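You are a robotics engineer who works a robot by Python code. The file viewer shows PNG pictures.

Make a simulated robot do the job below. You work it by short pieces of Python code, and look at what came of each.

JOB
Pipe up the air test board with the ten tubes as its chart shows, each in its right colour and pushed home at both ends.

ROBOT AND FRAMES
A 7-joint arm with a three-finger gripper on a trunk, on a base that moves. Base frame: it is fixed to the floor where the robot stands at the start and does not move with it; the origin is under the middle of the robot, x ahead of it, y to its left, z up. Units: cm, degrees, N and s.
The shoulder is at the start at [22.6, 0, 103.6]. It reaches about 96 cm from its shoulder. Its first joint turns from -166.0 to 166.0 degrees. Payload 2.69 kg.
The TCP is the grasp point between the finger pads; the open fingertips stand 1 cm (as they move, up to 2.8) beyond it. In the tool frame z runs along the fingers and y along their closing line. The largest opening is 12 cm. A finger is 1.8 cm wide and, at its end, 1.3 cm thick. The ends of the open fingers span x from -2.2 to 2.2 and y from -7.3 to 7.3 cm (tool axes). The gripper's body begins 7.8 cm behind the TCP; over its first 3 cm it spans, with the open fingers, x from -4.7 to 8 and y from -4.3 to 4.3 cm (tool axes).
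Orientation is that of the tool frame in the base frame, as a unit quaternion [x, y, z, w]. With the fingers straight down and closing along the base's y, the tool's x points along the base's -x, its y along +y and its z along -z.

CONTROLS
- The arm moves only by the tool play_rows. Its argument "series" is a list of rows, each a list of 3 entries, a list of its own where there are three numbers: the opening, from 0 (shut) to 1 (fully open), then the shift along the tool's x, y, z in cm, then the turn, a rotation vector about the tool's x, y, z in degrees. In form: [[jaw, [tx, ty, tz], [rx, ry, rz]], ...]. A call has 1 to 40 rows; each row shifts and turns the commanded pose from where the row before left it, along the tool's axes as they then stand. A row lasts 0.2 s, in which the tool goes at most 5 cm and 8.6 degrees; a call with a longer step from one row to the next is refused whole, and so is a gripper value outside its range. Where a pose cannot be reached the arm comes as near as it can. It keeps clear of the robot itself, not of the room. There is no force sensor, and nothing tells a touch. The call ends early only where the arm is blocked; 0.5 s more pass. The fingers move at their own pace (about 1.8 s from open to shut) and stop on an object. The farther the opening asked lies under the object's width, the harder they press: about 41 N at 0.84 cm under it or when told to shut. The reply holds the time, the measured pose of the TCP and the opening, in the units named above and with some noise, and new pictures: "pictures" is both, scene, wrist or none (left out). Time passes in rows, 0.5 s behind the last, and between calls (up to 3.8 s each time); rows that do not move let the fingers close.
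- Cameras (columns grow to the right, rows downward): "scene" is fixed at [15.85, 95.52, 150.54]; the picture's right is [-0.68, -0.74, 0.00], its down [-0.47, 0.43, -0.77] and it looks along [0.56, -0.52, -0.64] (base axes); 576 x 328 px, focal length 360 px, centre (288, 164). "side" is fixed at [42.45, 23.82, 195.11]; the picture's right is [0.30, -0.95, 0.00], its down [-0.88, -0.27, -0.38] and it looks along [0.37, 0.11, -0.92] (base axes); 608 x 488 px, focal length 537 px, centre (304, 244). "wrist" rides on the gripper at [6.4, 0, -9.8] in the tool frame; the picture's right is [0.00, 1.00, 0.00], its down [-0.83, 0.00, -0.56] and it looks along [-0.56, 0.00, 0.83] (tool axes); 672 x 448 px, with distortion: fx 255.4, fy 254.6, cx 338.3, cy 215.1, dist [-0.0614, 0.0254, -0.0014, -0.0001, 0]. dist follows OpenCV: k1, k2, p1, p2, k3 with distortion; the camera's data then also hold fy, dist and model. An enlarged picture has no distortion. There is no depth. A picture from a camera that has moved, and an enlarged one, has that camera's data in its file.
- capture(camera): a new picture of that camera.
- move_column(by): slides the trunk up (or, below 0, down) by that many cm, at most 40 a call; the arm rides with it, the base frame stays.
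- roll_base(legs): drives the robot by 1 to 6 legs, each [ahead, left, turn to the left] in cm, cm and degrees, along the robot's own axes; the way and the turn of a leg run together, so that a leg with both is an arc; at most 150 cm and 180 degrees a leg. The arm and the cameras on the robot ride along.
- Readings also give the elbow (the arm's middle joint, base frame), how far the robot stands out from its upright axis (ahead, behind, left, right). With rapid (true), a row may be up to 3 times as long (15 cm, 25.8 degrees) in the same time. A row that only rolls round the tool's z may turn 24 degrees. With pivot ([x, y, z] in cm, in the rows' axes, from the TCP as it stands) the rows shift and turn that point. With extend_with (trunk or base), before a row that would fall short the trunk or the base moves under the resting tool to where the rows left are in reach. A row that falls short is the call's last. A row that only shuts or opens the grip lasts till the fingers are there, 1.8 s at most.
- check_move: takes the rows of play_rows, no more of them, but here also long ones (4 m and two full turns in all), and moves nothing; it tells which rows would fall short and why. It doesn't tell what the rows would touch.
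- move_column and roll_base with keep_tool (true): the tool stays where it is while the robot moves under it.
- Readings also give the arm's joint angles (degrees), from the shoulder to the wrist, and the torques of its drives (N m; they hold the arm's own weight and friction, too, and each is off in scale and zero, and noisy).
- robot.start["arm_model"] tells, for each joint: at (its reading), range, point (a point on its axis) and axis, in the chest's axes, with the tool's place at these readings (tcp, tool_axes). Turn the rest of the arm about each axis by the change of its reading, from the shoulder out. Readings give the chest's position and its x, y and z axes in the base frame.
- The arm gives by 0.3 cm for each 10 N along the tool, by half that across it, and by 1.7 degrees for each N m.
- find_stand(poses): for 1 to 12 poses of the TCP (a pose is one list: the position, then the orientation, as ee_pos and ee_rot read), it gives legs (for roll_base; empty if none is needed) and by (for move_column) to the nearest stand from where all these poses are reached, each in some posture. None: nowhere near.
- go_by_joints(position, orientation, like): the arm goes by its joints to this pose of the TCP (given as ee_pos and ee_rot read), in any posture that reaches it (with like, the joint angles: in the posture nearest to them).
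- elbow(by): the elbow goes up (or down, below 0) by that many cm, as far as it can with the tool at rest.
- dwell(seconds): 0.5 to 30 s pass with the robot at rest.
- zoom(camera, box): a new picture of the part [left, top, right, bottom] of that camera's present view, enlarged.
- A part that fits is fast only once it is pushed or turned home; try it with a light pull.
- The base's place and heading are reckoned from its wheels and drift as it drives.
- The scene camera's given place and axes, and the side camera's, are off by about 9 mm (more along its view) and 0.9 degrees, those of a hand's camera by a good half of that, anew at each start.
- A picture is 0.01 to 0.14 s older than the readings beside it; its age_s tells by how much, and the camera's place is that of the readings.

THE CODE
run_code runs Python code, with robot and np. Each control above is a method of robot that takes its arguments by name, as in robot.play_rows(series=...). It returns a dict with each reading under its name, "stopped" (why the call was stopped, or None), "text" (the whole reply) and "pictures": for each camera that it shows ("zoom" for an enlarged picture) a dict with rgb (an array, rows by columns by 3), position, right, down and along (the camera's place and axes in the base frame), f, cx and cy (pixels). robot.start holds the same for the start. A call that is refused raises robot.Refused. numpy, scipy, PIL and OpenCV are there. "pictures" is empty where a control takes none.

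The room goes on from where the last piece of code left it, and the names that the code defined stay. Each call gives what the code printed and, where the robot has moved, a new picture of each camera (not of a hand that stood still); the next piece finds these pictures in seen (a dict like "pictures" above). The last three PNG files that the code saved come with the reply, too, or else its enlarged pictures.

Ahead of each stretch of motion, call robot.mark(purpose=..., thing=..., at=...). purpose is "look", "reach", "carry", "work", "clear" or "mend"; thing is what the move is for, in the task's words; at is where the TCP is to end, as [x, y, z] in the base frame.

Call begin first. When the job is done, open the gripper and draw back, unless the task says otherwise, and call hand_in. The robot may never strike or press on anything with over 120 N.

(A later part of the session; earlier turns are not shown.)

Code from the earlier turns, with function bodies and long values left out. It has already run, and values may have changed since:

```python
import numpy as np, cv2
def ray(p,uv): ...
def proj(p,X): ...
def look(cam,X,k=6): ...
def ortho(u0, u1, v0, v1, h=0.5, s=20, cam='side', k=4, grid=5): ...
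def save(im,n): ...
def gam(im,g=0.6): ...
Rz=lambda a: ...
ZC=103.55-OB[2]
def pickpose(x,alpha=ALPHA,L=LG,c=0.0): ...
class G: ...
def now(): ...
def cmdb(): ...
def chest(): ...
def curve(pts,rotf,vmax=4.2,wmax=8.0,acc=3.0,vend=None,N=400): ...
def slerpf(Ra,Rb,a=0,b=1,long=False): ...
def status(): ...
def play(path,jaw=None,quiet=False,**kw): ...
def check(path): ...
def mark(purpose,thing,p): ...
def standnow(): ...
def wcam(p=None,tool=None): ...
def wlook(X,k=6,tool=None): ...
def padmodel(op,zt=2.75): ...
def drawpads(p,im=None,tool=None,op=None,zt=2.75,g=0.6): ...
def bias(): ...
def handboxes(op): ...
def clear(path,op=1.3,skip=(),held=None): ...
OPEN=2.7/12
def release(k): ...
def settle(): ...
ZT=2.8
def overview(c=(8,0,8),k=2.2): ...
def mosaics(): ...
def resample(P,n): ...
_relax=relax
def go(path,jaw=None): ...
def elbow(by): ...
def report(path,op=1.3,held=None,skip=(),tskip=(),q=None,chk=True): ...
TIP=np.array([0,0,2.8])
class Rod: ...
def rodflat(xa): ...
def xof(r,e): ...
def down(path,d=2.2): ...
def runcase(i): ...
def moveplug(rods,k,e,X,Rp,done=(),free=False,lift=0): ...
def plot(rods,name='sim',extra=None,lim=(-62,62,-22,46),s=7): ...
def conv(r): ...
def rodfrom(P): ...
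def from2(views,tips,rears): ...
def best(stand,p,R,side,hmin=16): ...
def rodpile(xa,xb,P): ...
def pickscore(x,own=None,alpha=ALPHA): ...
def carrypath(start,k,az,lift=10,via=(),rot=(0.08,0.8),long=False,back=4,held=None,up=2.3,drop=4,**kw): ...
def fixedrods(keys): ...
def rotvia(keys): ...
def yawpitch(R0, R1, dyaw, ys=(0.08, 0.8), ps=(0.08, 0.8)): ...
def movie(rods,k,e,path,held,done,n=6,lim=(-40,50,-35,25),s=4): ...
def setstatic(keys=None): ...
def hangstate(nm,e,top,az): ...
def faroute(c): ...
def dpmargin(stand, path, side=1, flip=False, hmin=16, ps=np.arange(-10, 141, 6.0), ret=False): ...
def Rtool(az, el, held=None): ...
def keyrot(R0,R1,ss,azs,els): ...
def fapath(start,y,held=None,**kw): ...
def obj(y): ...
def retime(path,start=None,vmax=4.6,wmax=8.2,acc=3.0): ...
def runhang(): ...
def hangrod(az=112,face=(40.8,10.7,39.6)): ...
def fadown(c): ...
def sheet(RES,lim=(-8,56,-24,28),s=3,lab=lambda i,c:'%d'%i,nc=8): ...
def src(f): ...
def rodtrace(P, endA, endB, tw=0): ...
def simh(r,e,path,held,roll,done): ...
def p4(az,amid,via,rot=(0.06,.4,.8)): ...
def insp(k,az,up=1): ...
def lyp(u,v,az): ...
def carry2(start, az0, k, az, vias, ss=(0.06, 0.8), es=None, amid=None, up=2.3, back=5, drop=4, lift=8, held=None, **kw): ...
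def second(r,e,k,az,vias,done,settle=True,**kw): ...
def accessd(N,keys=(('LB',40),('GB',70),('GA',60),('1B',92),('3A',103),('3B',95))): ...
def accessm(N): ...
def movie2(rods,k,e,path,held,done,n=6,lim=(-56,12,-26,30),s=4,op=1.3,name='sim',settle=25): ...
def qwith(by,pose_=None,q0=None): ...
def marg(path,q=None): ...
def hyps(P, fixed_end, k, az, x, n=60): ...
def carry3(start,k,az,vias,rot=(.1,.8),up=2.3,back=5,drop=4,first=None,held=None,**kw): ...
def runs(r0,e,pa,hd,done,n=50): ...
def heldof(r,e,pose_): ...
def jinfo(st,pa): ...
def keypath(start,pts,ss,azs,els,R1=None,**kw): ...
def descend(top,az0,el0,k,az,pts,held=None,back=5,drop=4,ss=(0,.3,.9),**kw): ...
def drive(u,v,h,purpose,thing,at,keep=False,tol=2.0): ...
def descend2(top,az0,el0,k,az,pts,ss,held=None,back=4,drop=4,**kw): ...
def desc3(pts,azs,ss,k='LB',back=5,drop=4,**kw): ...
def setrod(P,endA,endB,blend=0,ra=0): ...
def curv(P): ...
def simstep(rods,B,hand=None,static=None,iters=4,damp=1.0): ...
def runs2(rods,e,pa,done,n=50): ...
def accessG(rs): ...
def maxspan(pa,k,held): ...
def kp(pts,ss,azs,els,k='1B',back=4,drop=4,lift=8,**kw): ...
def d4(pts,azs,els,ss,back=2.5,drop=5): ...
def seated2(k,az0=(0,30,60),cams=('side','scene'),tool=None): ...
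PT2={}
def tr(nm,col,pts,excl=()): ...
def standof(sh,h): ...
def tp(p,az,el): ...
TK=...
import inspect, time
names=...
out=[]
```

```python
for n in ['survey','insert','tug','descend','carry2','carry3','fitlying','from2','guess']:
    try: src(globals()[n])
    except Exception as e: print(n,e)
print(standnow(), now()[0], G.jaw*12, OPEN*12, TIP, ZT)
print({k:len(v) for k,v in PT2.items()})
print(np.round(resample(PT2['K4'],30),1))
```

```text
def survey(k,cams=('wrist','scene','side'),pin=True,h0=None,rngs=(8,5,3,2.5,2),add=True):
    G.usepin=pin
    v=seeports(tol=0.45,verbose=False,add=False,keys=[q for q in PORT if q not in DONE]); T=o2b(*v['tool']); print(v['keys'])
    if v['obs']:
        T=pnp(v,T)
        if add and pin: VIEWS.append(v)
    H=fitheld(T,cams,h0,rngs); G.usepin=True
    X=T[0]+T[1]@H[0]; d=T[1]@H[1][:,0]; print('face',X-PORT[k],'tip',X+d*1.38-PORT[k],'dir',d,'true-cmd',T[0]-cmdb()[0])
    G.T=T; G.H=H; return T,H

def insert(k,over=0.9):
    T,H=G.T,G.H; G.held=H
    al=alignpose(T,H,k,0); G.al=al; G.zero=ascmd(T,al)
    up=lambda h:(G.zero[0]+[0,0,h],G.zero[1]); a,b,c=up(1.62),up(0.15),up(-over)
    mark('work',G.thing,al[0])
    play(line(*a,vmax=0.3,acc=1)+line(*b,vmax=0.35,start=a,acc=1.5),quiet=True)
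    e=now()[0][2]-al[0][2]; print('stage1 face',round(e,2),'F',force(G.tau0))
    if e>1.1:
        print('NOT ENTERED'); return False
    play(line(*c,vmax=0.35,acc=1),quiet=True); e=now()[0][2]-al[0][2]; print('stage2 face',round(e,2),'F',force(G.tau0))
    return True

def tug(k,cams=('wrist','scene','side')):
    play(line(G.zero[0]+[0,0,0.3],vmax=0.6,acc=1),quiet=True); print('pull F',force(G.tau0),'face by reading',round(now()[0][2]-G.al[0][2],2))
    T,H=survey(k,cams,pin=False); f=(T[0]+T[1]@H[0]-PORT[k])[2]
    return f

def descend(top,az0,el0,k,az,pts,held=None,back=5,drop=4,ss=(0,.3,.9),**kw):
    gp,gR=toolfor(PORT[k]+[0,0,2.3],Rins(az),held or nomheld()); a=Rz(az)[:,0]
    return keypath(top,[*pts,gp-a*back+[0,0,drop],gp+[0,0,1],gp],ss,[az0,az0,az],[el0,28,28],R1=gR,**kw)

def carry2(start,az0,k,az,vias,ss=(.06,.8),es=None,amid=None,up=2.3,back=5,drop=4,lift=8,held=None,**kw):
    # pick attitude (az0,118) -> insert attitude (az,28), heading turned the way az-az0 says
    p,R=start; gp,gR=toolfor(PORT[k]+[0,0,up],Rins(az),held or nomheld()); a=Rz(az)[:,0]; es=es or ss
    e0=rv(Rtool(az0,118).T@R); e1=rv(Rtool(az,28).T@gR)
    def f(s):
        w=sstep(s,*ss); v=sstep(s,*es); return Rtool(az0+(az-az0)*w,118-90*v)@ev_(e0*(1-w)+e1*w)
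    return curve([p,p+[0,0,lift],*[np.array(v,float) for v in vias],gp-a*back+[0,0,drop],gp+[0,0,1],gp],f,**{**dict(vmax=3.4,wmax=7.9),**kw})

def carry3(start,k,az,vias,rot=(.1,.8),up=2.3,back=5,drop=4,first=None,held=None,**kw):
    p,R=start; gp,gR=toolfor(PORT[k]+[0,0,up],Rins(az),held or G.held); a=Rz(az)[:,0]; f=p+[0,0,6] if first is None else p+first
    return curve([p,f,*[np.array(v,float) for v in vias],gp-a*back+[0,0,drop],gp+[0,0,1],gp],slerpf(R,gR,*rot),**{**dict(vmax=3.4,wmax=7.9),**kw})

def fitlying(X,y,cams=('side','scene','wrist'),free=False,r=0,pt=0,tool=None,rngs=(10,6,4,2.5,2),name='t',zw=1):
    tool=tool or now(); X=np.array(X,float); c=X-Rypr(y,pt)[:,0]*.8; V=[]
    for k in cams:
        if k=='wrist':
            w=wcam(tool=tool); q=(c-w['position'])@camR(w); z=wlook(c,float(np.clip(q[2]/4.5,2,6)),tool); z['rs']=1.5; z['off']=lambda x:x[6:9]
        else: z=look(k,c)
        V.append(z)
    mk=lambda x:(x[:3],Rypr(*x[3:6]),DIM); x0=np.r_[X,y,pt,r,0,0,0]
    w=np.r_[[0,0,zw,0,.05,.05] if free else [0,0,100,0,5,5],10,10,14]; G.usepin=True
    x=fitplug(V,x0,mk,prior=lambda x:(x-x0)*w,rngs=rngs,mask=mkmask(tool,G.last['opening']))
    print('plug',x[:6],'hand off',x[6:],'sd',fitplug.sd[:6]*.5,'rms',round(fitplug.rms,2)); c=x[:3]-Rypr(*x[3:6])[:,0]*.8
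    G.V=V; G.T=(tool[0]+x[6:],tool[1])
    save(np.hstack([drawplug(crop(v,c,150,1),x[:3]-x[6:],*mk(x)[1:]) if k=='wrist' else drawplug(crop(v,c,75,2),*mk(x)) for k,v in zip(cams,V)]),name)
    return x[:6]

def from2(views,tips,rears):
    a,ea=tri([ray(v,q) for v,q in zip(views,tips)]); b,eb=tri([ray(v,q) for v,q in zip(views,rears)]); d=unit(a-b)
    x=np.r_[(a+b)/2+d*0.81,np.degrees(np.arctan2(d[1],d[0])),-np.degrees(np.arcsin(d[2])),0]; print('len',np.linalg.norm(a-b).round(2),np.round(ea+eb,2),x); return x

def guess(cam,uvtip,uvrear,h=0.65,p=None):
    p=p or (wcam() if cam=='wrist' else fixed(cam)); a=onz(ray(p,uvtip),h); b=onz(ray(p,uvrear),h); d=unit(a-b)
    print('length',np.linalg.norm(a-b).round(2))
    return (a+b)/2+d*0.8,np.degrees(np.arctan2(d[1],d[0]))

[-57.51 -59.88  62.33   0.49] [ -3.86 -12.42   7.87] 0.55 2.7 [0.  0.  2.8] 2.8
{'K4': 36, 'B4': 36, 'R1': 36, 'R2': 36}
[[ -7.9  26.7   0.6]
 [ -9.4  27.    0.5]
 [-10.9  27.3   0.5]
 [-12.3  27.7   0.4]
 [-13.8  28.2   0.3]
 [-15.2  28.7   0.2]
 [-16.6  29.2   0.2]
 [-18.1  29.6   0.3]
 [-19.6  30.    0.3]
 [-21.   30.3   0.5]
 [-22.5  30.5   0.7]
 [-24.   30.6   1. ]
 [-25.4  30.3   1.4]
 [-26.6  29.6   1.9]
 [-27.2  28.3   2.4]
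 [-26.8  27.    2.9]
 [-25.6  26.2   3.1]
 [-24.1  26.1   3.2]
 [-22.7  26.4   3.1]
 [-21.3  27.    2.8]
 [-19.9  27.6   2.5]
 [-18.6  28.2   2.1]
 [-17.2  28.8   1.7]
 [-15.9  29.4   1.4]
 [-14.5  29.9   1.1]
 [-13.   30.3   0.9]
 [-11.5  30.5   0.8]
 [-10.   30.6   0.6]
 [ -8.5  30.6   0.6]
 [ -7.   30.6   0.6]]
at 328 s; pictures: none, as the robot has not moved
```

```python
stA=np.array([-46.7,-55.2,70,0]); stN=standnow()
def tubegrip(X,az,el,dz=0.0):
    R=Rtool(az,el); return np.array(X,float)-R@[0,0,ZT-0.9]+[0,0,dz],R
gK=tubegrip((-22.2,26.6,3.0),22,85); print(gK)
for nm,P_ in dict(grip=gK,top=(np.array([-25,32,28.]),Rtool(48,62)),lay=(np.array([-52,8,6.]),Rtool(60,85))).items():
    print(nm,[best(s,*P_,1) for s in (stN,stA)])
print(Rtool(0,90).round(2), Rtool(0,28).round(2))
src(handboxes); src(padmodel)
```

```text
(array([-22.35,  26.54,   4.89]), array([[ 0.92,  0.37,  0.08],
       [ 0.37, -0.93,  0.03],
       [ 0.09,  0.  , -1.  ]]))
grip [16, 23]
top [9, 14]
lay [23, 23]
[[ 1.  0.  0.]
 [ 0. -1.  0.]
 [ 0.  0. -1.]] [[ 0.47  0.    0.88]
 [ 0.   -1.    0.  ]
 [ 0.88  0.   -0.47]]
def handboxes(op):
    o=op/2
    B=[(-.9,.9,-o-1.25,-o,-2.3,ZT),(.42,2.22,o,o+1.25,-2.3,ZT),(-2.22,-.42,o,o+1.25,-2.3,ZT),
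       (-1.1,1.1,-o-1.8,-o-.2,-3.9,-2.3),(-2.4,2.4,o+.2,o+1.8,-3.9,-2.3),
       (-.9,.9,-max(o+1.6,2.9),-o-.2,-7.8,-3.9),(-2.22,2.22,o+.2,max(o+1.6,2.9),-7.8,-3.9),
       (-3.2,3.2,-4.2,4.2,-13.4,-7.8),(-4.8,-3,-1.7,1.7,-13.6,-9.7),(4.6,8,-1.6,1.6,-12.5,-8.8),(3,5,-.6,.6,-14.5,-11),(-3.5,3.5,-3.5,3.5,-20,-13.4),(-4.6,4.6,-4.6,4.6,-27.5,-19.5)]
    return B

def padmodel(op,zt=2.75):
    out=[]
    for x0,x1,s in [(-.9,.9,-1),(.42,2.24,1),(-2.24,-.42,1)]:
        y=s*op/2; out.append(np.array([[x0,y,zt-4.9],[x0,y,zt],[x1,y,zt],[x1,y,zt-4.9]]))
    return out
at 328 s; pictures: none, as the robot has not moved
```

```python
def ride(P,s0,s1):
    Rr=Rz(s1[2]-s0[2]); return np.r_[s1[:2],0]+Rr@(P[0]-np.r_[s0[:2],0]),Rr@P[1]
post=(np.array([-25,12,17.]),Rtool(22,80)); pre=ride(post,stA,stN); print(pre[0])
st0=cmdb(); p0,R0=st0
pa=keypath(st0,[p0-R0[:,2]*4.5+[0,0,1.0],(-5,-21,14),(-20,-15,18),pre[0]],[.12,.9],[124,14.3],[28,80],R1=pre[1])
q1=qwith(12)
report(pa,2.7,q=q1); marg(pa,q1); print('no elbow'); marg(pa)
print(np.round([p for p,R in pa],1))
```

```text
[-27.04   3.82  17.  ]
rows 24 every row is in reach
 env 0.51B 1.21B 3.3 4.4 5.1 5.7 6.3 7.0 7.7 8.3 9.1 9.6 9.2 9.0 8.9 8.6 8.6 8.6 8.8 9.3 8.8 8.1 7.9 7.9
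 tubes 1.1K3 1.1K3 1.7K3 2.4 3.1 3.8 4.6 5.5 6.4 7.2 8.0 8.9 9.8 10.2 10.7 11.4 12.1 13.0 13.3 13.5 13.8 15.1 16.2 16.6
 arm to tubes 18.0 env (16.2, 'table') margin 0.0 q end [ 52. 124. -86. 105. -66.  86. 102.] elbow 42
 arm to tubes 18.0 env (16.2, 'table') margin 8.0 q end [ 49. 106. -74. 105. -79. 104. 107.] elbow 33
    [40.  0. 57.  8. 88. 29. 70.] end [ 52. 124. -86. 105. -66.  86. 102.] [64. 42.] lowest elbow 20
    [47. 18. 57.  8. 76. 11. 65.] end [ 49. 106. -74. 105. -79. 104. 107.] [86. 33.] lowest elbow 20
no elbow
    [52.  5. 65.  8. 78. 24. 68.] end [ 51. 119. -82. 105. -70.  91. 104.] [70. 39.] lowest elbow 8
    [58. 28. 81.  8. 66.  0. 64.] end [ 45.  96. -66. 105. -88. 115. 108.] [101.  27.] lowest elbow 8
[[ -3.7 -12.8   8.3]
 [ -3.2 -14.1   9.4]
 [ -3.2 -16.2  11.2]
 [ -4.1 -17.3  12.3]
 [ -5.5 -18.   13.2]
 [ -7.1 -18.2  13.9]
 [ -8.8 -18.1  14.6]
 [-10.5 -17.8  15.1]
 [-12.1 -17.2  15.6]
 [-13.7 -16.4  16. ]
 [-15.2 -15.4  16.4]
 [-16.5 -14.2  16.6]
 [-17.8 -12.9  16.9]
 [-18.9 -11.6  17. ]
 [-20.  -10.1  17.1]
 [-21.   -8.6  17.2]
 [-22.   -7.1  17.2]
 [-22.9  -5.5  17.3]
 [-23.7  -3.9  17.3]
 [-24.5  -2.3  17.2]
 [-25.2  -0.6  17.2]
 [-26.2   1.6  17.1]
 [-26.8   3.3  17. ]
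 [-27.    3.8  17. ]]
at 328 s; pictures: scene, wrist, side
```

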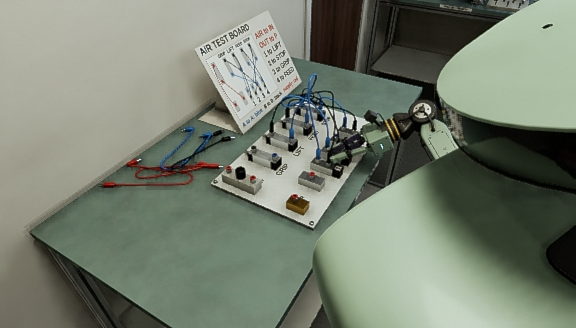

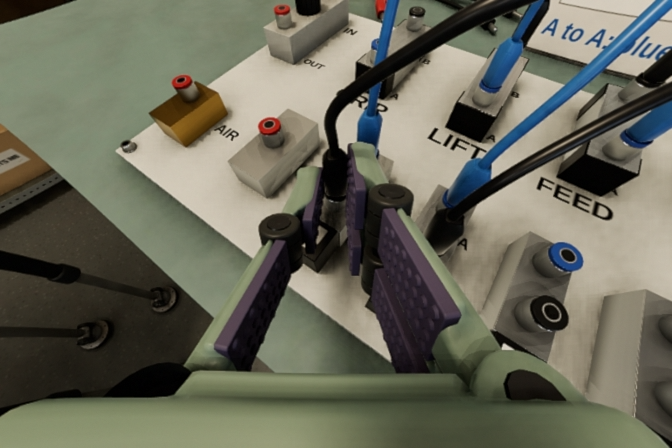

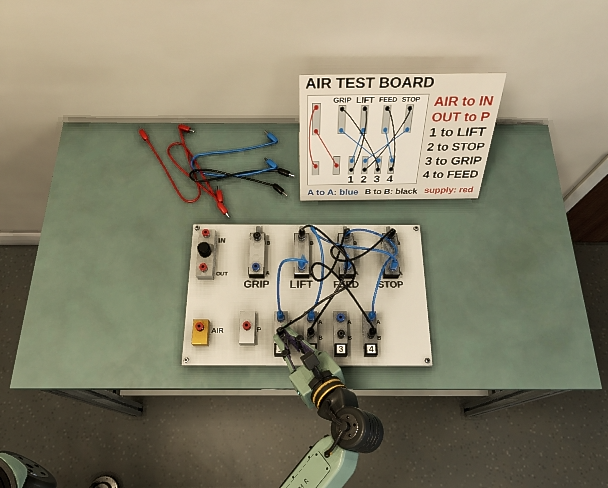

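```python
q0=np.array(G.last['joint angles'])
for nm,pts,ss,azs,els in [('a',[(-5,-20,15),(-17,-12,19)],[.12,.45,.95],[124,100,14.3],[28,62,80]),
                          ('b',[(-5,-19,15),(-15,-11,20)],[.12,.5,1],[124,105,22],[28,70,82]),
                          ('c',[(-6,-19,16),(-15,-10,22)],[.1,.5,1],[124,110,30],[28,72,85])]:
    pa=keypath(st0,[p0-R0[:,2]*4.5+[0,0,1.0],*pts,pre[0]+[0,2,1]],ss,azs,els)
    print(nm); report(pa,2.7,chk=False); marg(pa); print(' elbow+12'); marg(pa,qwith(12))
```

```text
a
rows 25 
 env 0.51B 1.21B 3.1 4.3 4.8 5.3 5.8 6.3 7.0 7.8 8.8 9.4 9.7 10.1 10.0 10.0 10.1 10.2 9.7 9.2 8.9 8.8 8.7 8.8 8.8
 tubes 1.1K3 1.1K3 1.5K3 1.8K3 2.5 3.4 4.2 5.0 6.0 7.0 7.6 8.2 8.9 9.7 10.5 11.3 12.2 13.1 13.6 14.1 14.7 15.3 15.8 17.1 17.6
 arm to tubes 18.0 env (16.2, 'table') margin 3.0 q end [ 48. 121. -85. 101. -69.  91. 102.] elbow 41
 arm to tubes 15.8 env (16.2, 'table') margin 0.0 q end [ 42.  97. -66. 101. -88. 115. 107.] elbow 28
    [64.  3. 62. 25. 91. 24. 70.] end [ 48. 121. -85. 101. -69.  91. 102.] [68. 41.] lowest elbow 8
    [69. 27. 81. 25. 74.  0. 65.] end [ 42.  97. -66. 101. -88. 115. 107.] [100.  28.] lowest elbow 8
 elbow+12
    [56.  0. 57. 25. 98. 27. 72.] end [ 48. 124. -87. 101. -66.  88. 100.] [64. 42.] lowest elbow 20
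    [59. 19. 57. 25. 83.  9. 66.] end [ 45. 105. -73. 101. -81. 106. 106.] [89. 32.] lowest elbow 20
b
rows 25 
 env 0.51B 1.21B 3.0 4.0 4.5 4.8 5.3 5.8 6.5 7.4 8.5 9.8 10.2 10.7 10.9 10.9 10.5 10.0 9.5 9.2 9.0 8.8 8.8 8.7 8.7
 tubes 1.1K3 1.1K3 1.3K3 1.4K3 2.0 2.7 3.4 4.1 4.9 6.0 7.0 8.0 8.6 9.3 10.2 11.1 12.0 13.0 14.0 15.0 16.1 17.0 17.5 17.8 17.9
 arm to tubes 17.1 env (16.2, 'table') margin 4.0 q end [ 49. 120. -84. 100. -67.  90.  93.] elbow 40
 arm to tubes 15.4 env (16.2, 'table') margin 0.0 q end [ 42.  96. -65. 100. -88. 115.  98.] elbow 27
    [68.  4. 63. 32. 94. 23. 79.] end [ 49. 120. -84. 100. -67.  90.  93.] [69. 40.] lowest elbow 8
    [71. 28. 81. 32. 76.  0. 74.] end [ 42.  96. -65. 100. -88. 115.  98.] [102.  27.] lowest elbow 8
 elbow+12
    [ 61.   0.  57.  32. 100.  28.  81.] end [ 49. 124. -87. 100. -64.  87.  91.] [64. 42.] lowest elbow 20
    [63. 19. 57. 32. 84. 10. 75.] end [ 46. 105. -72. 100. -80. 105.  97.] [90. 32.] lowest elbow 20
c
rows 24 
 env 0.51B 1.21B 2.9 4.0 4.6 5.3 6.0 6.8 7.7 8.7 9.9 11.1 11.7 12.1 12.1 11.4 10.8 10.2 9.7 9.3 9.1 8.8 8.6 8.5
 tubes 1.1K3 1.0K3 1.1K3 1.2K3 1.9K3 2.8 3.6 4.5 5.4 6.6 7.4 8.3 9.1 10.0 10.9 11.9 12.8 13.8 14.7 15.7 16.8 17.7 18.2 18.3
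 arm to tubes 17.2 env (16.2, 'table') margin 4.0 q end [ 49. 120. -85.  99. -65.  90.  83.] elbow 40
 arm to tubes 14.9 env (16.2, 'table') margin 0.0 q end [ 42.  95. -64.  99. -86. 115.  90.] elbow 26
    [69.  4. 62. 36. 97. 22. 89.] end [ 49. 120. -85.  99. -65.  90.  83.] [70. 40.] lowest elbow 8
    [71. 29. 81. 36. 78.  0. 82.] end [ 42.  95. -64.  99. -86. 115.  90.] [104.  26.] lowest elbow 8
 elbow+12
    [ 62.   0.  57.  36. 103.  29.  91.] end [ 50. 124. -88.  99. -61.  86.  81.] [64. 42.] lowest elbow 20
    [64. 19. 57. 36. 86. 11. 84.] end [ 46. 105. -72.  99. -78. 104.  88.] [90. 32.] lowest elbow 20
at 328 s; pictures: none, as the robot has not moved
```

```python
def tubegrip(X,az,el,tip=1.1):
    R=Rtool(az,el); return np.array(X,float)-R@[0,0,ZT-tip],R
for el in (85,75):
  gK=tubegrip((-22.3,26.55,3.0),22,el); hov=(gK[0]-gK[1][:,2]*3.0,gK[1])
  for nm,pts,ss,azs,els in [('a',[(-5,-20,15),(-20,-12,19),(-27,10,17)],[.08,.35,.65,.92],[124,90,40,22],[28,48,60,el])]:
    pa=keypath(st0,[p0-R0[:,2]*4.5+[0,0,1.0],*pts,hov[0]-hov[1][:,2]*6,hov[0]],ss,azs,els)
    print(nm); report(pa,2.7,chk=False); qa=marg(pa); print(' elbow+12'); qb=marg(pa,qwith(12))
    for top in [((-25,32,28),48,62),((-26,31,27),48,52)]:
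        pl=keypath(gK,[gK[0]+[0,1,8],top[0]],[0.1,1],[22,top[1]],[el,top[2]]); print('lift'); marg(pl,qa)
```

```text
a
rows 29 
 env 0.51B 1.21B 3.1 4.7 5.3 5.8 6.5 7.4 8.5 9.3 9.5 9.8 9.6 9.7 10.1 9.6 8.6 7.9 6.9 6.3 6.0 5.9 6.5 6.9 7.8 8.9 6.9 5.3 4.7
 tubes 1.1K3 1.1K3 1.6K3 2.4 3.5 4.5 5.5 6.7 7.9 9.0 9.7 10.5 11.2 12.1 13.0 14.0 15.1 16.4 17.5 18.5 19.6 19.9 20.2 20.6 21.1 21.8 22.2 22.0 21.9
 arm to tubes 16.6 env (15.4, 'wall') margin 7.0 q end [ 12. 102. -98.  41. -81.  92.  69.] elbow 29
 arm to tubes 13.5 env (11.4, 'AIR') margin 0.0 q end [   7.   86.  -52.   41. -128.  108.   65.] elbow 21
    [58.  7. 49. 11. 70. 20. 83.] end [ 12. 102. -98.  41. -81.  92.  69.] [79. 29.] lowest elbow 8
    [63. 35. 81. 11. 36.  0. 89.] end [   7.   86.  -52.   41. -128.  108.   65.] [127.  21.] lowest elbow 8
 elbow+12
    [47.  0.  0. 11. 75. 36. 84.] end [   2.  116. -147.   41.  -34.   78.   60.] [30. 35.] lowest elbow 20
    [52. 19. 51. 11. 64. 17. 84.] end [ 12. 101. -96.  41. -83.  92.  69.] [80. 28.] lowest elbow 20
lift
    [156.  21.  92.  33.  31.   8. 107.] end [   1.  103.  -55.   35. -133.  100.   39.] [120.  32.] lowest elbow 20
    [156.  24.  93.  33.  17.   7. 107.] end [  -2.  100.  -41.   35. -147.  103.   36.] [135.  31.] lowest elbow 20
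lift
    [154.  28.  91.  37.  27.   8. 107.] end [  10.   96.  -56.   60. -137.  101.   50.] [117.  28.] lowest elbow 20
    [156.  32.  93.  37.  17.   7. 107.] end [   6.   92.  -47.   60. -147.  104.   46.] [128.  25.] lowest elbow 20
a
rows 28 
 env 0.51B 1.21B 3.2 4.7 5.3 5.8 6.5 7.5 8.6 9.3 9.5 9.8 9.6 9.8 10.1 9.5 8.4 7.7 6.7 6.2 5.8 6.0 6.5 7.4 8.5 6.5 4.8 4.3
 tubes 1.1K3 1.1K3 1.6K3 2.4 3.5 4.6 5.6 6.8 8.1 9.1 9.8 10.5 11.3 12.2 13.1 14.2 15.4 16.8 17.9 19.1 20.3 20.6 21.1 21.7 22.4 22.8 22.8 22.8
 arm to tubes 17.0 env (16.2, 'table') margin 7.0 q end [  16.  104. -100.   56.  -88.   87.   80.] elbow 30
 arm to tubes 13.9 env (9.3, 'AIR') margin 0.0 q end [  13.   84.  -61.   56. -128.  106.   74.] elbow 20
    [58.  7. 47. 11. 70. 24. 81.] end [  16.  104. -100.   56.  -88.   87.   80.] [75. 30.] lowest elbow 8
    [63. 35. 81. 11. 36.  0. 87.] end [  13.   84.  -61.   56. -128.  106.   74.] [119.  20.] lowest elbow 8
 elbow+12
    [47.  0.  0. 11. 75. 35. 82.] end [   3.  122. -147.   57.  -44.   67.   71.] [28. 39.] lowest elbow 20
    [52. 19. 51. 11. 64. 17. 82.] end [ 16. 102. -96.  56. -91.  89.  80.] [79. 29.] lowest elbow 20
lift
    [151.  19.  85.  33.  35.  10.  99.] end [   1.  105.  -60.   35. -128.   99.   40.] [115.  33.] lowest elbow 19
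    [151.  24.  84.  33.  18.   8.  99.] end [  -2.  100.  -43.   35. -146.  102.   36.] [134.  31.] lowest elbow 19
lift
    [151.  26.  85.  52.  32.  10.  99.] end [  11.   98.  -60.   60. -132.   99.   52.] [112.  29.] lowest elbow 19
    [151.  32.  84.  52.  19.   8.  99.] end [   7.   92.  -49.   60. -145.  104.   47.] [126.  26.] lowest elbow 19
at 328 s; pictures: none, as the robot has not moved
```

```python
G.thing='black tube (LIFT B to 1 B)'
release('1B'); status()
elbow(9)
st0=cmdb(); p0,R0=st0
EL=82; gK=tubegrip((-22.3,26.55,3.0),22,EL); hov=(gK[0]-gK[1][:,2]*4.0,gK[1])
pa=keypath(st0,[p0-R0[:,2]*4.5+[0,0,1.0],(-5,-20,15),(-18,-11,20),(-26,10,18),hov[0]-hov[1][:,2]*5,hov[0]],[.08,.35,.65,.92],[124,98,45,22],[28,55,62,EL])
report(pa,2.7); qa=marg(pa)
```

```text
t 328.8 tcp [ -3.91 -12.39   8.25] err [0.08 0.04 0.32] [-0.11  0.39  0.04] open 2.73 q [ 92.  65. -66.  89. -57.  88. -64.] tau [ 0.4  15.73  7.09  3.79  1.77 -0.55 -0.23] stop None
t 330.0 tcp [ -3.91 -12.39   8.2 ] err [0.08 0.04 0.27] [-0.12  0.45 -0.05] open 2.73 q [ 96.  81. -84.  89. -39.  75. -75.] tau [ 0.38 15.93  8.6   1.94  1.76 -0.17 -0.14] stop None
swivel, elbow h [100.  17.]
rows 28 every row is in reach
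 env 0.51B 1.31B 3.2 4.7 5.3 5.8 6.4 7.3 8.3 9.6 10.1 10.6 11.0 11.2 10.6 9.7 8.9 8.2 7.3 6.9 6.4 6.7 6.9 7.6 8.8 7.8 6.2 5.6
 tubes 1.1K3 1.1K3 1.6K3 2.3 3.3 4.3 5.1 6.1 7.4 8.2 9.1 9.9 10.7 11.5 12.4 13.5 14.7 16.0 17.3 18.5 19.5 19.8 20.3 20.9 21.7 22.4 22.5 22.5
 arm to tubes 18.0 env (16.0, 'wall') margin 0.0 q end [   3.  118. -145.   45.  -38.   76.   63.] elbow 36
 arm to tubes 14.6 env (16.0, 'wall') margin 12.0 q end [ 13.  98. -87.  45. -94.  96.  72.] elbow 27
    [56.  0.  2. 20. 80. 35. 89.] end [   3.  118. -145.   45.  -38.   76.   63.] [30. 36.] lowest elbow 17
    [60. 23. 60. 20. 62. 12. 89.] end [ 13.  98. -87.  45. -94.  96.  72.] [89. 27.] lowest elbow 17
at 330 s; pictures: scene, wrist, side
```

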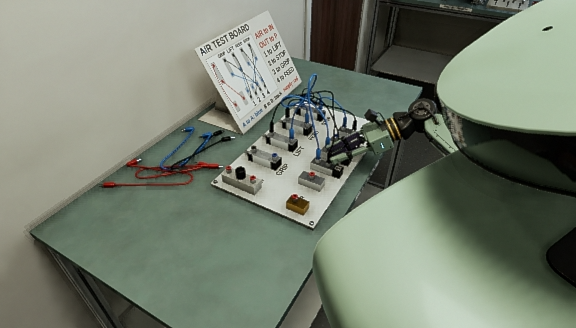

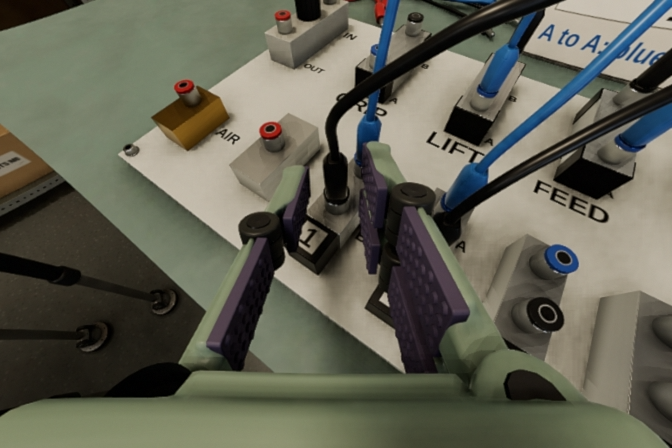

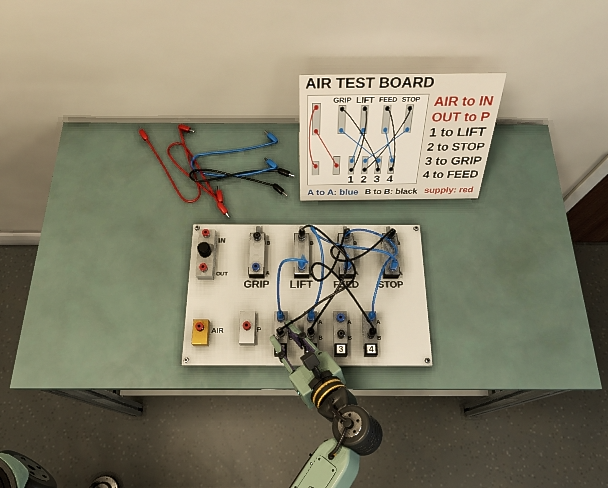

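```python
G.thing='black tube (GRIP B to 3 B)'
mark('reach',G.thing,hov[0]); go(pa)
T=settle(); print(T[0]-now()[0])
im=drawpads(wcam(tool=T),tool=T,op=2.7)
w=wlook(np.array([-22.3,26.55,3.0]),2.5,T); im=gam(w['rgb']).copy()
for k,c in dict(K4=(0,255,0),B4=(255,255,0),R2=(255,255,255)).items():
    for q in proj(w,resample(PT2[k],50)): cv2.circle(im,tuple(np.round(q).astype(int)),2,c,-1)
save(im,'w')
```

```text
t 336.8 tcp [-22.62  26.27   8.65] err [0.42 0.01 0.  ] [-0.02  0.1  -0.17] open 2.73 q [ 13. 100. -93.  45. -88.  93.  72.] tau [ 0.69 22.76  5.87  0.31 -0.15  0.02 -0.12] stop None
swivel, elbow h [84. 28.]
pnp [-0.04  0.09 -0.1   0.06  0.02  0.03] res 0.0032690986153319774
[-0.01 -0.06 -0.05]
at 337 s; pictures: scene, wrist, side, w.png
```

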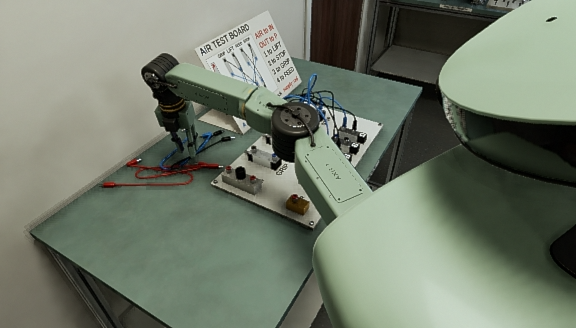

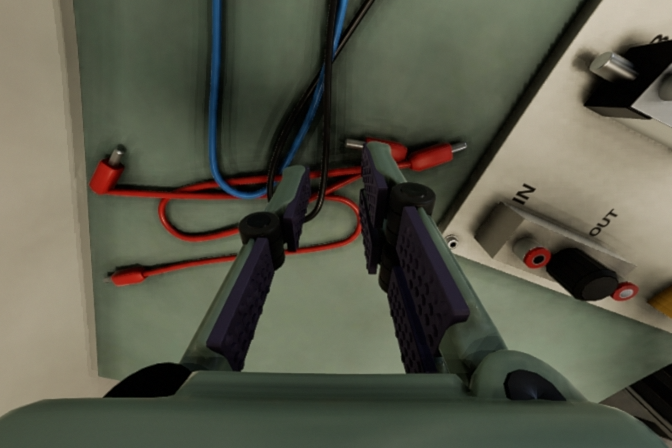

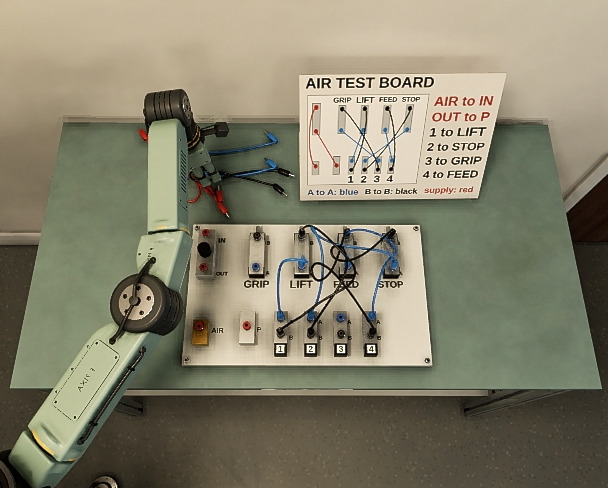

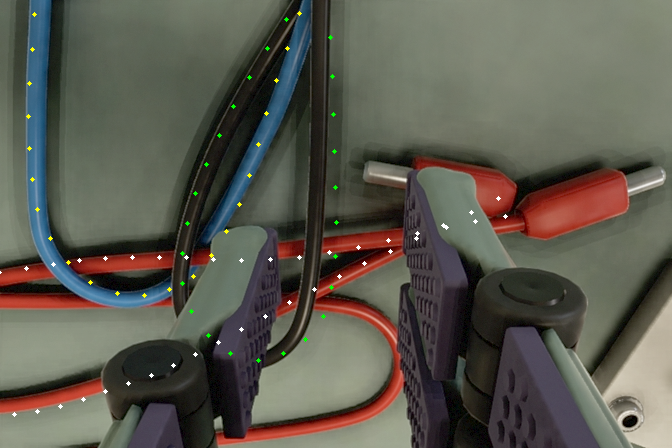

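```python
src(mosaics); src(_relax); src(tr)
X=np.array([-22.3,26.8,2.6])
zs=look('scene',X); zi=look('side',X)
ims=[]
for z in (zs,zi):
    im=gam(z['rgb']).copy()
    for q in proj(z,resample(PT2['K4'],50)): cv2.circle(im,tuple(np.round(q).astype(int)),1,(0,255,0),-1)
    ims.append(cv2.resize(im,None,fx=1.6,fy=1.6,interpolation=cv2.INTER_CUBIC))
save(ims[0],'a'); save(ims[1],'b'); print(zs['position'],zi['position'],w['position'])
```

```text
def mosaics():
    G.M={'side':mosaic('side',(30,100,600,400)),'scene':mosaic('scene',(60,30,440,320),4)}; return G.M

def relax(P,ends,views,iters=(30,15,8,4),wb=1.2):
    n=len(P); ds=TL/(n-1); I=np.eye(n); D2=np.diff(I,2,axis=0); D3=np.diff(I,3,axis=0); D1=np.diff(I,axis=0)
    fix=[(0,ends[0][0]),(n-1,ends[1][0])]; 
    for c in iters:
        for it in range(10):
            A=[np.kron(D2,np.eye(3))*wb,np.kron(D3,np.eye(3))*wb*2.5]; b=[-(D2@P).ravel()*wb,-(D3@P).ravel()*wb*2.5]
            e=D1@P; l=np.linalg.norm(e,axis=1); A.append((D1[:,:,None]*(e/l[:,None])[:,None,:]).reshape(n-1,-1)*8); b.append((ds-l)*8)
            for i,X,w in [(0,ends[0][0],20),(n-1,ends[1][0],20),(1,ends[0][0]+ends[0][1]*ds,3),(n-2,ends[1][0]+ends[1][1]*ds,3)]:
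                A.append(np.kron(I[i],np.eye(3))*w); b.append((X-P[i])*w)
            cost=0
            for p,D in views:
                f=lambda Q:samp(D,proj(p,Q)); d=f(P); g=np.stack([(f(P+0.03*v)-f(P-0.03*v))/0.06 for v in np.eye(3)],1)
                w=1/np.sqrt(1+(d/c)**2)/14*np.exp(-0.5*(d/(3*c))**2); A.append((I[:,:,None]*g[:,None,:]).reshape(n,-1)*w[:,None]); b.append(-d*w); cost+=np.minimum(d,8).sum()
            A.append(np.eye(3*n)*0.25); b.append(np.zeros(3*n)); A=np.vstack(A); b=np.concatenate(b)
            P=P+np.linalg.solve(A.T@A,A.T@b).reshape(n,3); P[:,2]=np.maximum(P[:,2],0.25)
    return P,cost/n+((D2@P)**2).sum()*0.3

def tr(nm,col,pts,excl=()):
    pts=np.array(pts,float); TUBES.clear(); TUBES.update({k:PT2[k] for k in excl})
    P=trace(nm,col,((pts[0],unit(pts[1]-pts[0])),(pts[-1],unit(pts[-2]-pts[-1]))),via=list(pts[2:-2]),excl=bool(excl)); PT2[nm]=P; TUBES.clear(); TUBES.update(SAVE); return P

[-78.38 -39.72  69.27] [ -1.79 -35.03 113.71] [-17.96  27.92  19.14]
at 337 s; pictures: a.png, b.png
```

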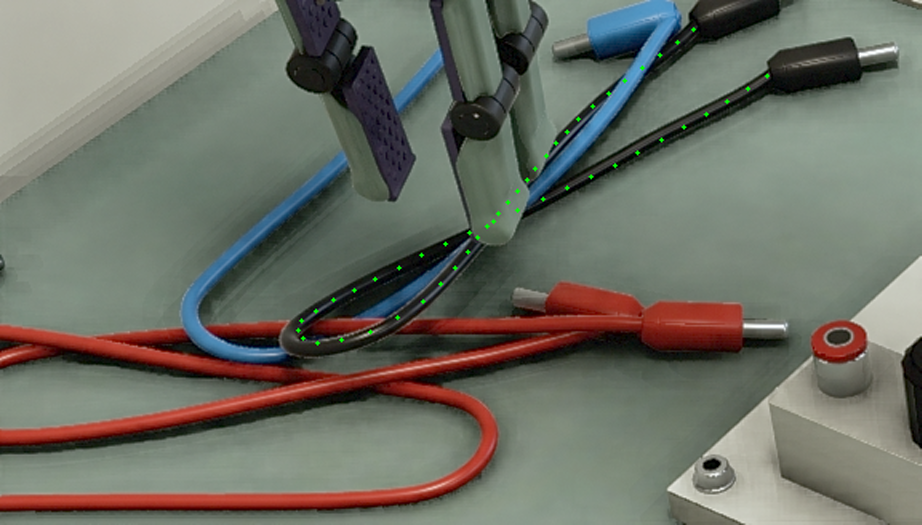

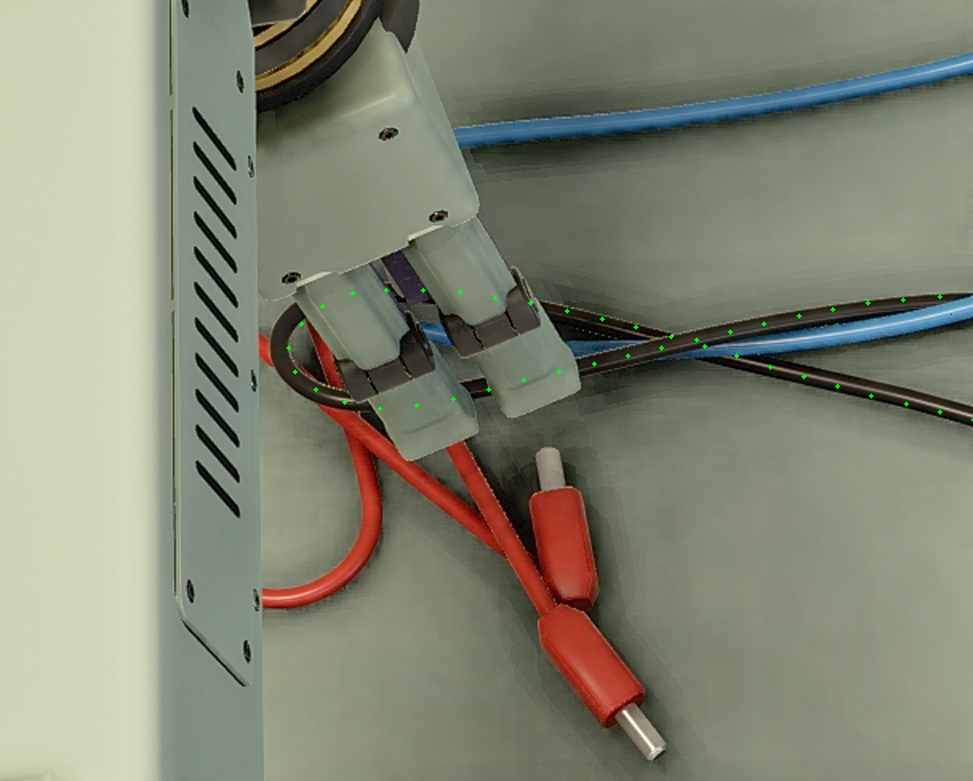

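```python
def planehit(v,a,b,r):
    r1,r2=ray(v,a),ray(v,b); n=np.cross(r1[1],r2[1]); return r[0]+r[1]*((r1[0]-r[0])@n)/(r[1]@n)
for v,q in [(zs,(370,339)),(zs,(410,316)),(zs,(440,287)),(zs,(465,256)),(zi,(480,389)),(zi,(600,361))]:
    X=planehit(w,(320,60),(315,250),ray(v,np.array(q)/1.6)); print(X, proj(w,X[None]).round())
# red tube beneath
for v,q in [(zs,(480,325)),(zi,(470,470))]:
    print('red',planehit(w,(140,262),(380,241),ray(v,np.array(q)/1.6)))
print(now()[0],cmdb()[0],bias())
```

```text
[-27.51  25.25   4.04] [[311. 418.]]
[-25.23  26.11   2.89] [[313. 324.]]
[-23.3   26.81   2.34] [[315. 250.]]
[-21.57  27.43   2.09] [[317. 182.]]
[-22.54  27.08   2.16] [[316. 219.]]
[-19.7   28.1    1.78] [[319. 102.]]
red [-23.06  25.71   1.11]
red [-22.8   25.31   1.27]
[-22.62  26.27   8.65] [-23.04  26.25   8.64] [0.42 0.01 0.  ]
at 337 s; pictures: none, as the robot has not moved
```

```python
gK=tubegrip((-23.3,26.8,2.35),20,86,0.85); st0=cmdb()
pa=curve([st0[0],gK[0]-gK[1][:,2]*1.8,gK[0]],slerpf(st0[1],gK[1],0,.7),vmax=1.1,acc=2,wmax=6)
print(check(pa)); mark('reach',G.thing,gK[0]); play(pa)
p,R=now(); print('tips',p+R@TIP)
play([pa[-1]],0.0)
w=wlook(p+R@[0,0,2],2.5); save(gam(w['rgb']),'w'); save(gam(look('scene',p-[0,0,2])['rgb']),'a')
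```

```text
every row is in reach
t 338.5 tcp [-23.4   26.69   4.31] err [ 0.03 -0.06  0.01] [-0.2   0.31 -0.12] open 2.73 q [ 11.  96. -93.  40. -87.  92.  71.] tau [ 0.53 23.42  5.1   0.6  -0.07  0.11 -0.12] stop None
tips [-23.23  26.75   1.51]
t 339.7 tcp [-23.44  26.64   4.39] err [-0.01 -0.11  0.09] [-0.2   0.31 -0.12] open 0.31 q [ 11.  96. -93.  40. -87.  92.  71.] tau [ 0.1  23.58  5.07  0.47  0.05  0.18 -0.18] stop None
at 340 s; pictures: scene, wrist, side, w.png, a.png
```

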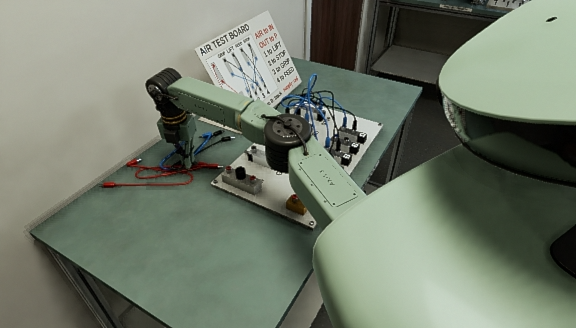

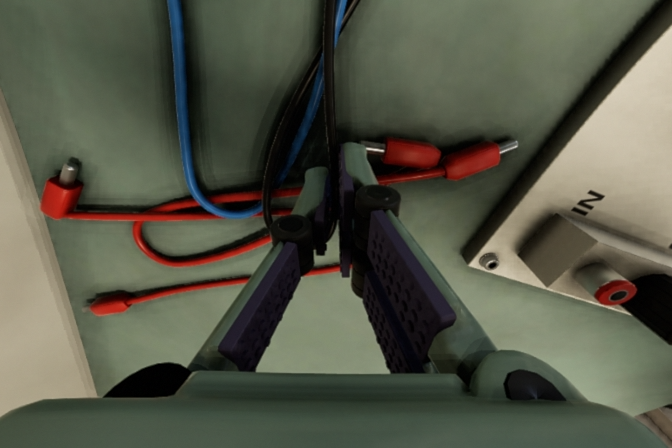

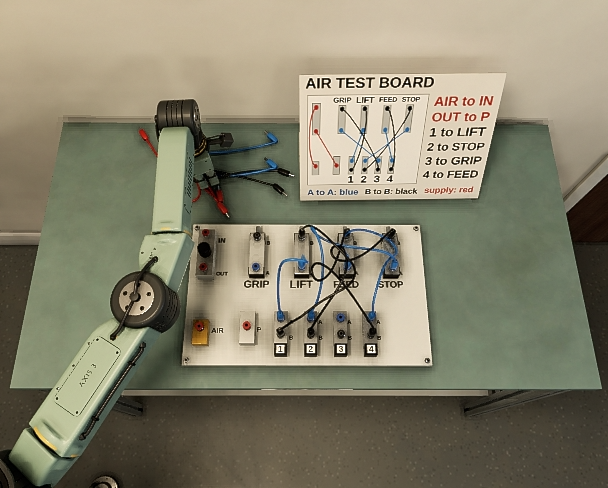

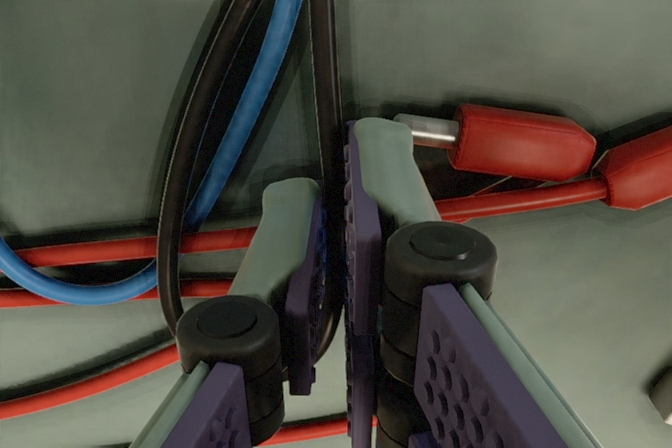

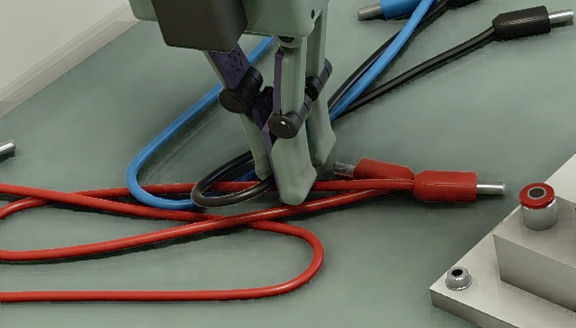

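```python
st0=cmdb(); p0,R0=st0
pa=keypath(st0,[p0+[0,0.5,4],(-23,31,13),(-23,32,17)],[.1,1],[20,36],[86,68],vmax=2.4)
print(check(pa)); marg(pa); print(clear(pa,0.5)[-1])
mark('carry',G.thing,pa[-1][0]); go(pa)
overview(c=(-18,30,6),k=3.2)
```

```text
every row is in reach
    [153.  18.  52.  31.  68.  22. 101.] end [  4. 106. -95.  34. -96.  88.  55.] [81. 31.] lowest elbow 26
    [153.  21.  54.  31.  58.  21. 101.] end [   4.  103.  -84.   34. -106.   91.   55.] [92. 30.] lowest elbow 26
(10.28, 'wall')
t 342.3 tcp [-22.85  32.03  17.  ] err [ 0.15  0.03 -0.  ] [-0.01  0.09  0.  ] open 0.31 q [  3. 106. -96.  32. -94.  88.  54.] tau [ 0.42 23.8   4.02  0.05 -0.64 -0.3  -0.13] stop None
swivel, elbow h [80. 32.]
at 343 s; pictures: scene, wrist, side, v1.png, v2.png
```

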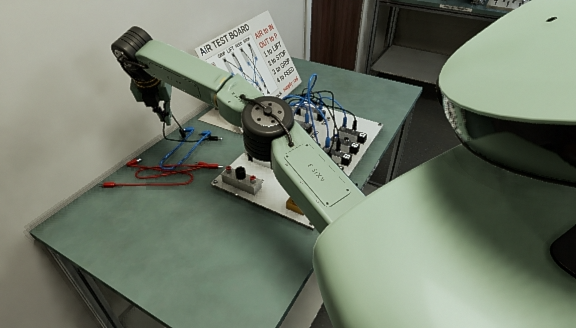

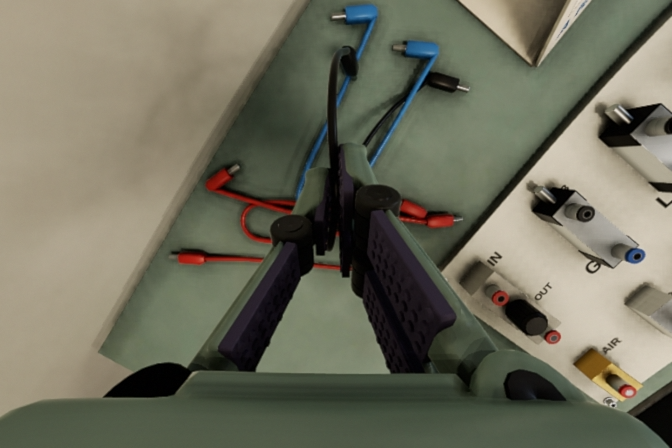

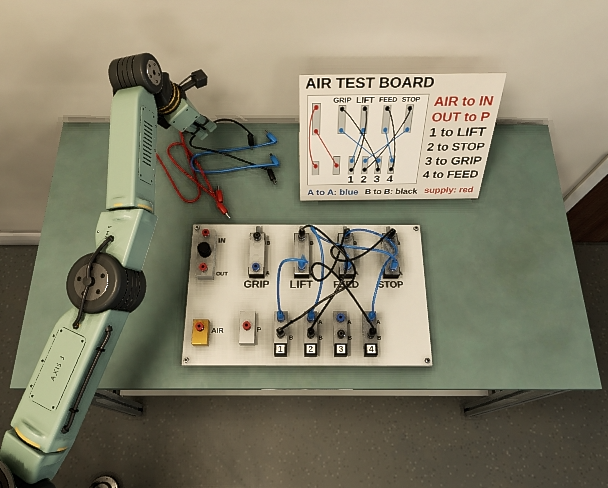

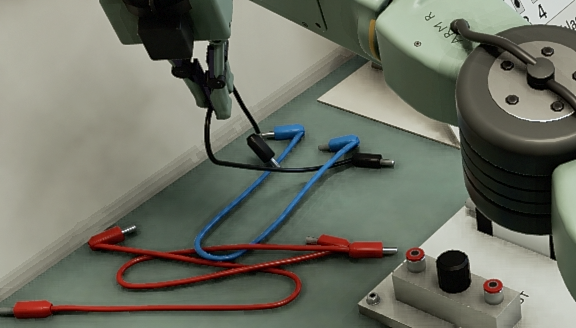

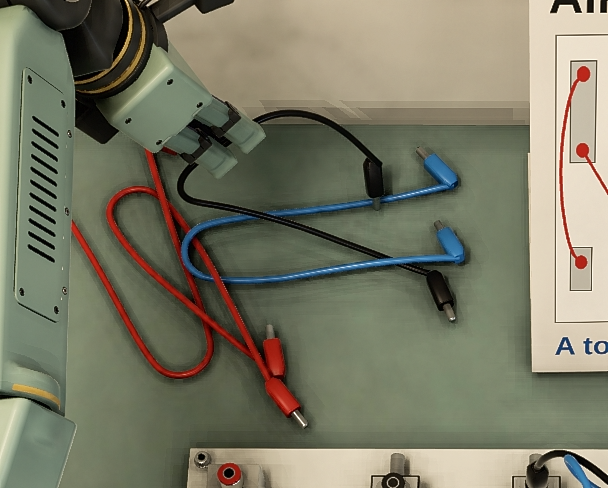

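```python
st0=cmdb(); p0,R0=st0
pa=keypath(st0,[(-24,32,23),(-28,31,28)],[0,1],[36,48],[68,54],vmax=2.4)
print(check(pa)); marg(pa); print(clear(pa,0.5)[-1])
mark('carry',G.thing,pa[-1][0]); go(pa)
overview(c=(-20,30,10),k=2.8)
```

```text
every row is in reach
    [151.   7.  51.  32.  67.  27. 113.] end [ 13. 117. -92.  58. -97.  84.  59.] [75. 38.] lowest elbow 32
    [151.  12.  52.  32.  58.  26. 114.] end [  13.  112.  -83.   58. -106.   89.   58.] [85. 36.] lowest elbow 32
(12.23, 'wall')
t 344.9 tcp [-27.76  31.01  28.1 ] err [0.24 0.01 0.1 ] [-0.06 -0.06 -0.23] open 0.35 q [  13.  113.  -86.   57. -103.   88.   59.] tau [ 0.31 21.01  6.39 -0.87 -0.81 -0.53 -0.24] stop None
swivel, elbow h [82. 36.]
at 346 s; pictures: scene, wrist, side, v1.png, v2.png
```

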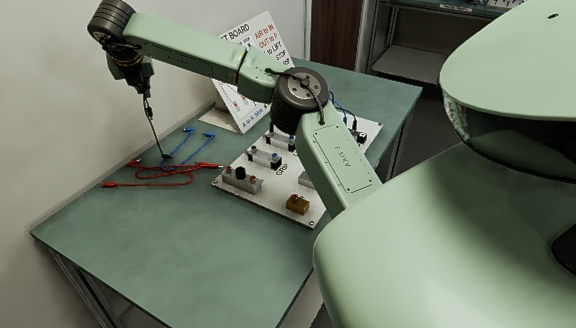

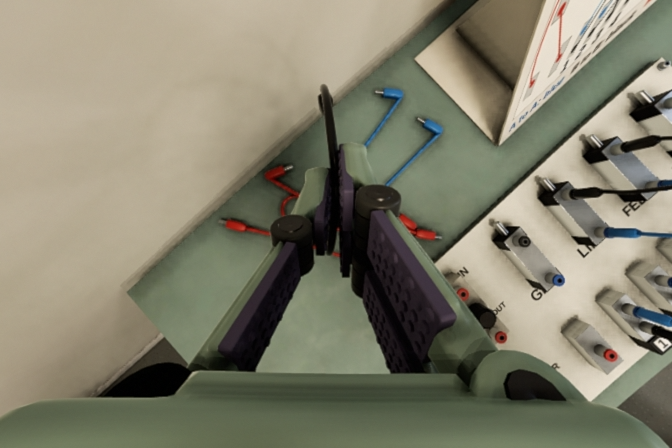

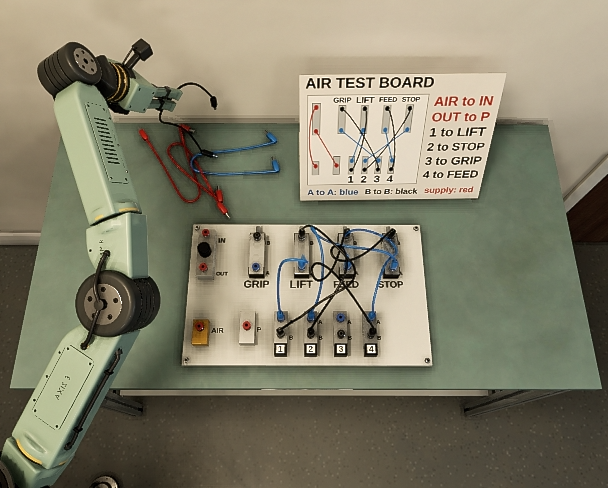

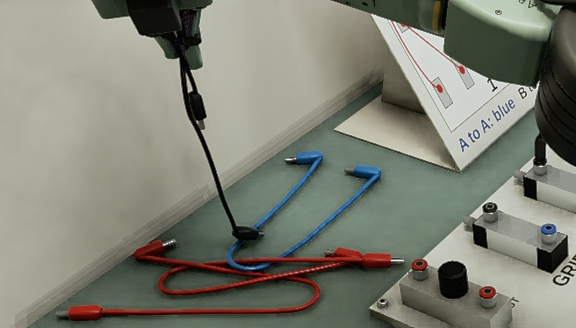

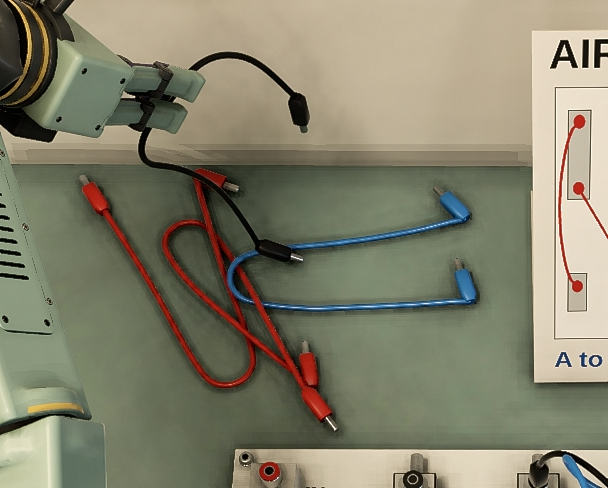

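```python
zs=look('scene',np.array([-22,33,14.]),3); zi=look('side',np.array([-22,33,14.]),3.5)
save(gam(zs['rgb']),'a'); save(gam(zi['rgb']),'b')
print(ZC, chest()[0])
for v in (-12,-6,0,6,12,20):
    print(v,'high',[best(stN,np.array([-54,v,27.]),Rtool(95,el),1) for el in (55,70,85,100)],'low',[best(stN,np.array([-54,v,5.]),Rtool(95,el),1) for el in (70,85,100)],'pick',[best(s,*pickpose(np.array([-54,v,.65,-95,0,0])),1) for s in (stN,np.array([-61,-62,62,0]))])
```

```text
21.844635583449204 [-51.55 -48.89  21.84]
-12 high [3, 12, 10, 6] low [-9, 0, 10] pick [22, 20]
-6 high [9, 12, 9, 6] low [0, 10, 21] pick [20, 19]
0 high [16, 13, 8, 4] low [10, 21, 20] pick [18, 18]
6 high [18, 13, 8, 3] low [20, 24, 21] pick [17, 16]
12 high [19, 14, 8, 2] low [28, 24, 19] pick [15, 14]
20 high [21, 14, 8, 1] low [28, 24, 19] pick [-99, -99]
at 347 s; pictures: a.png, b.png
```

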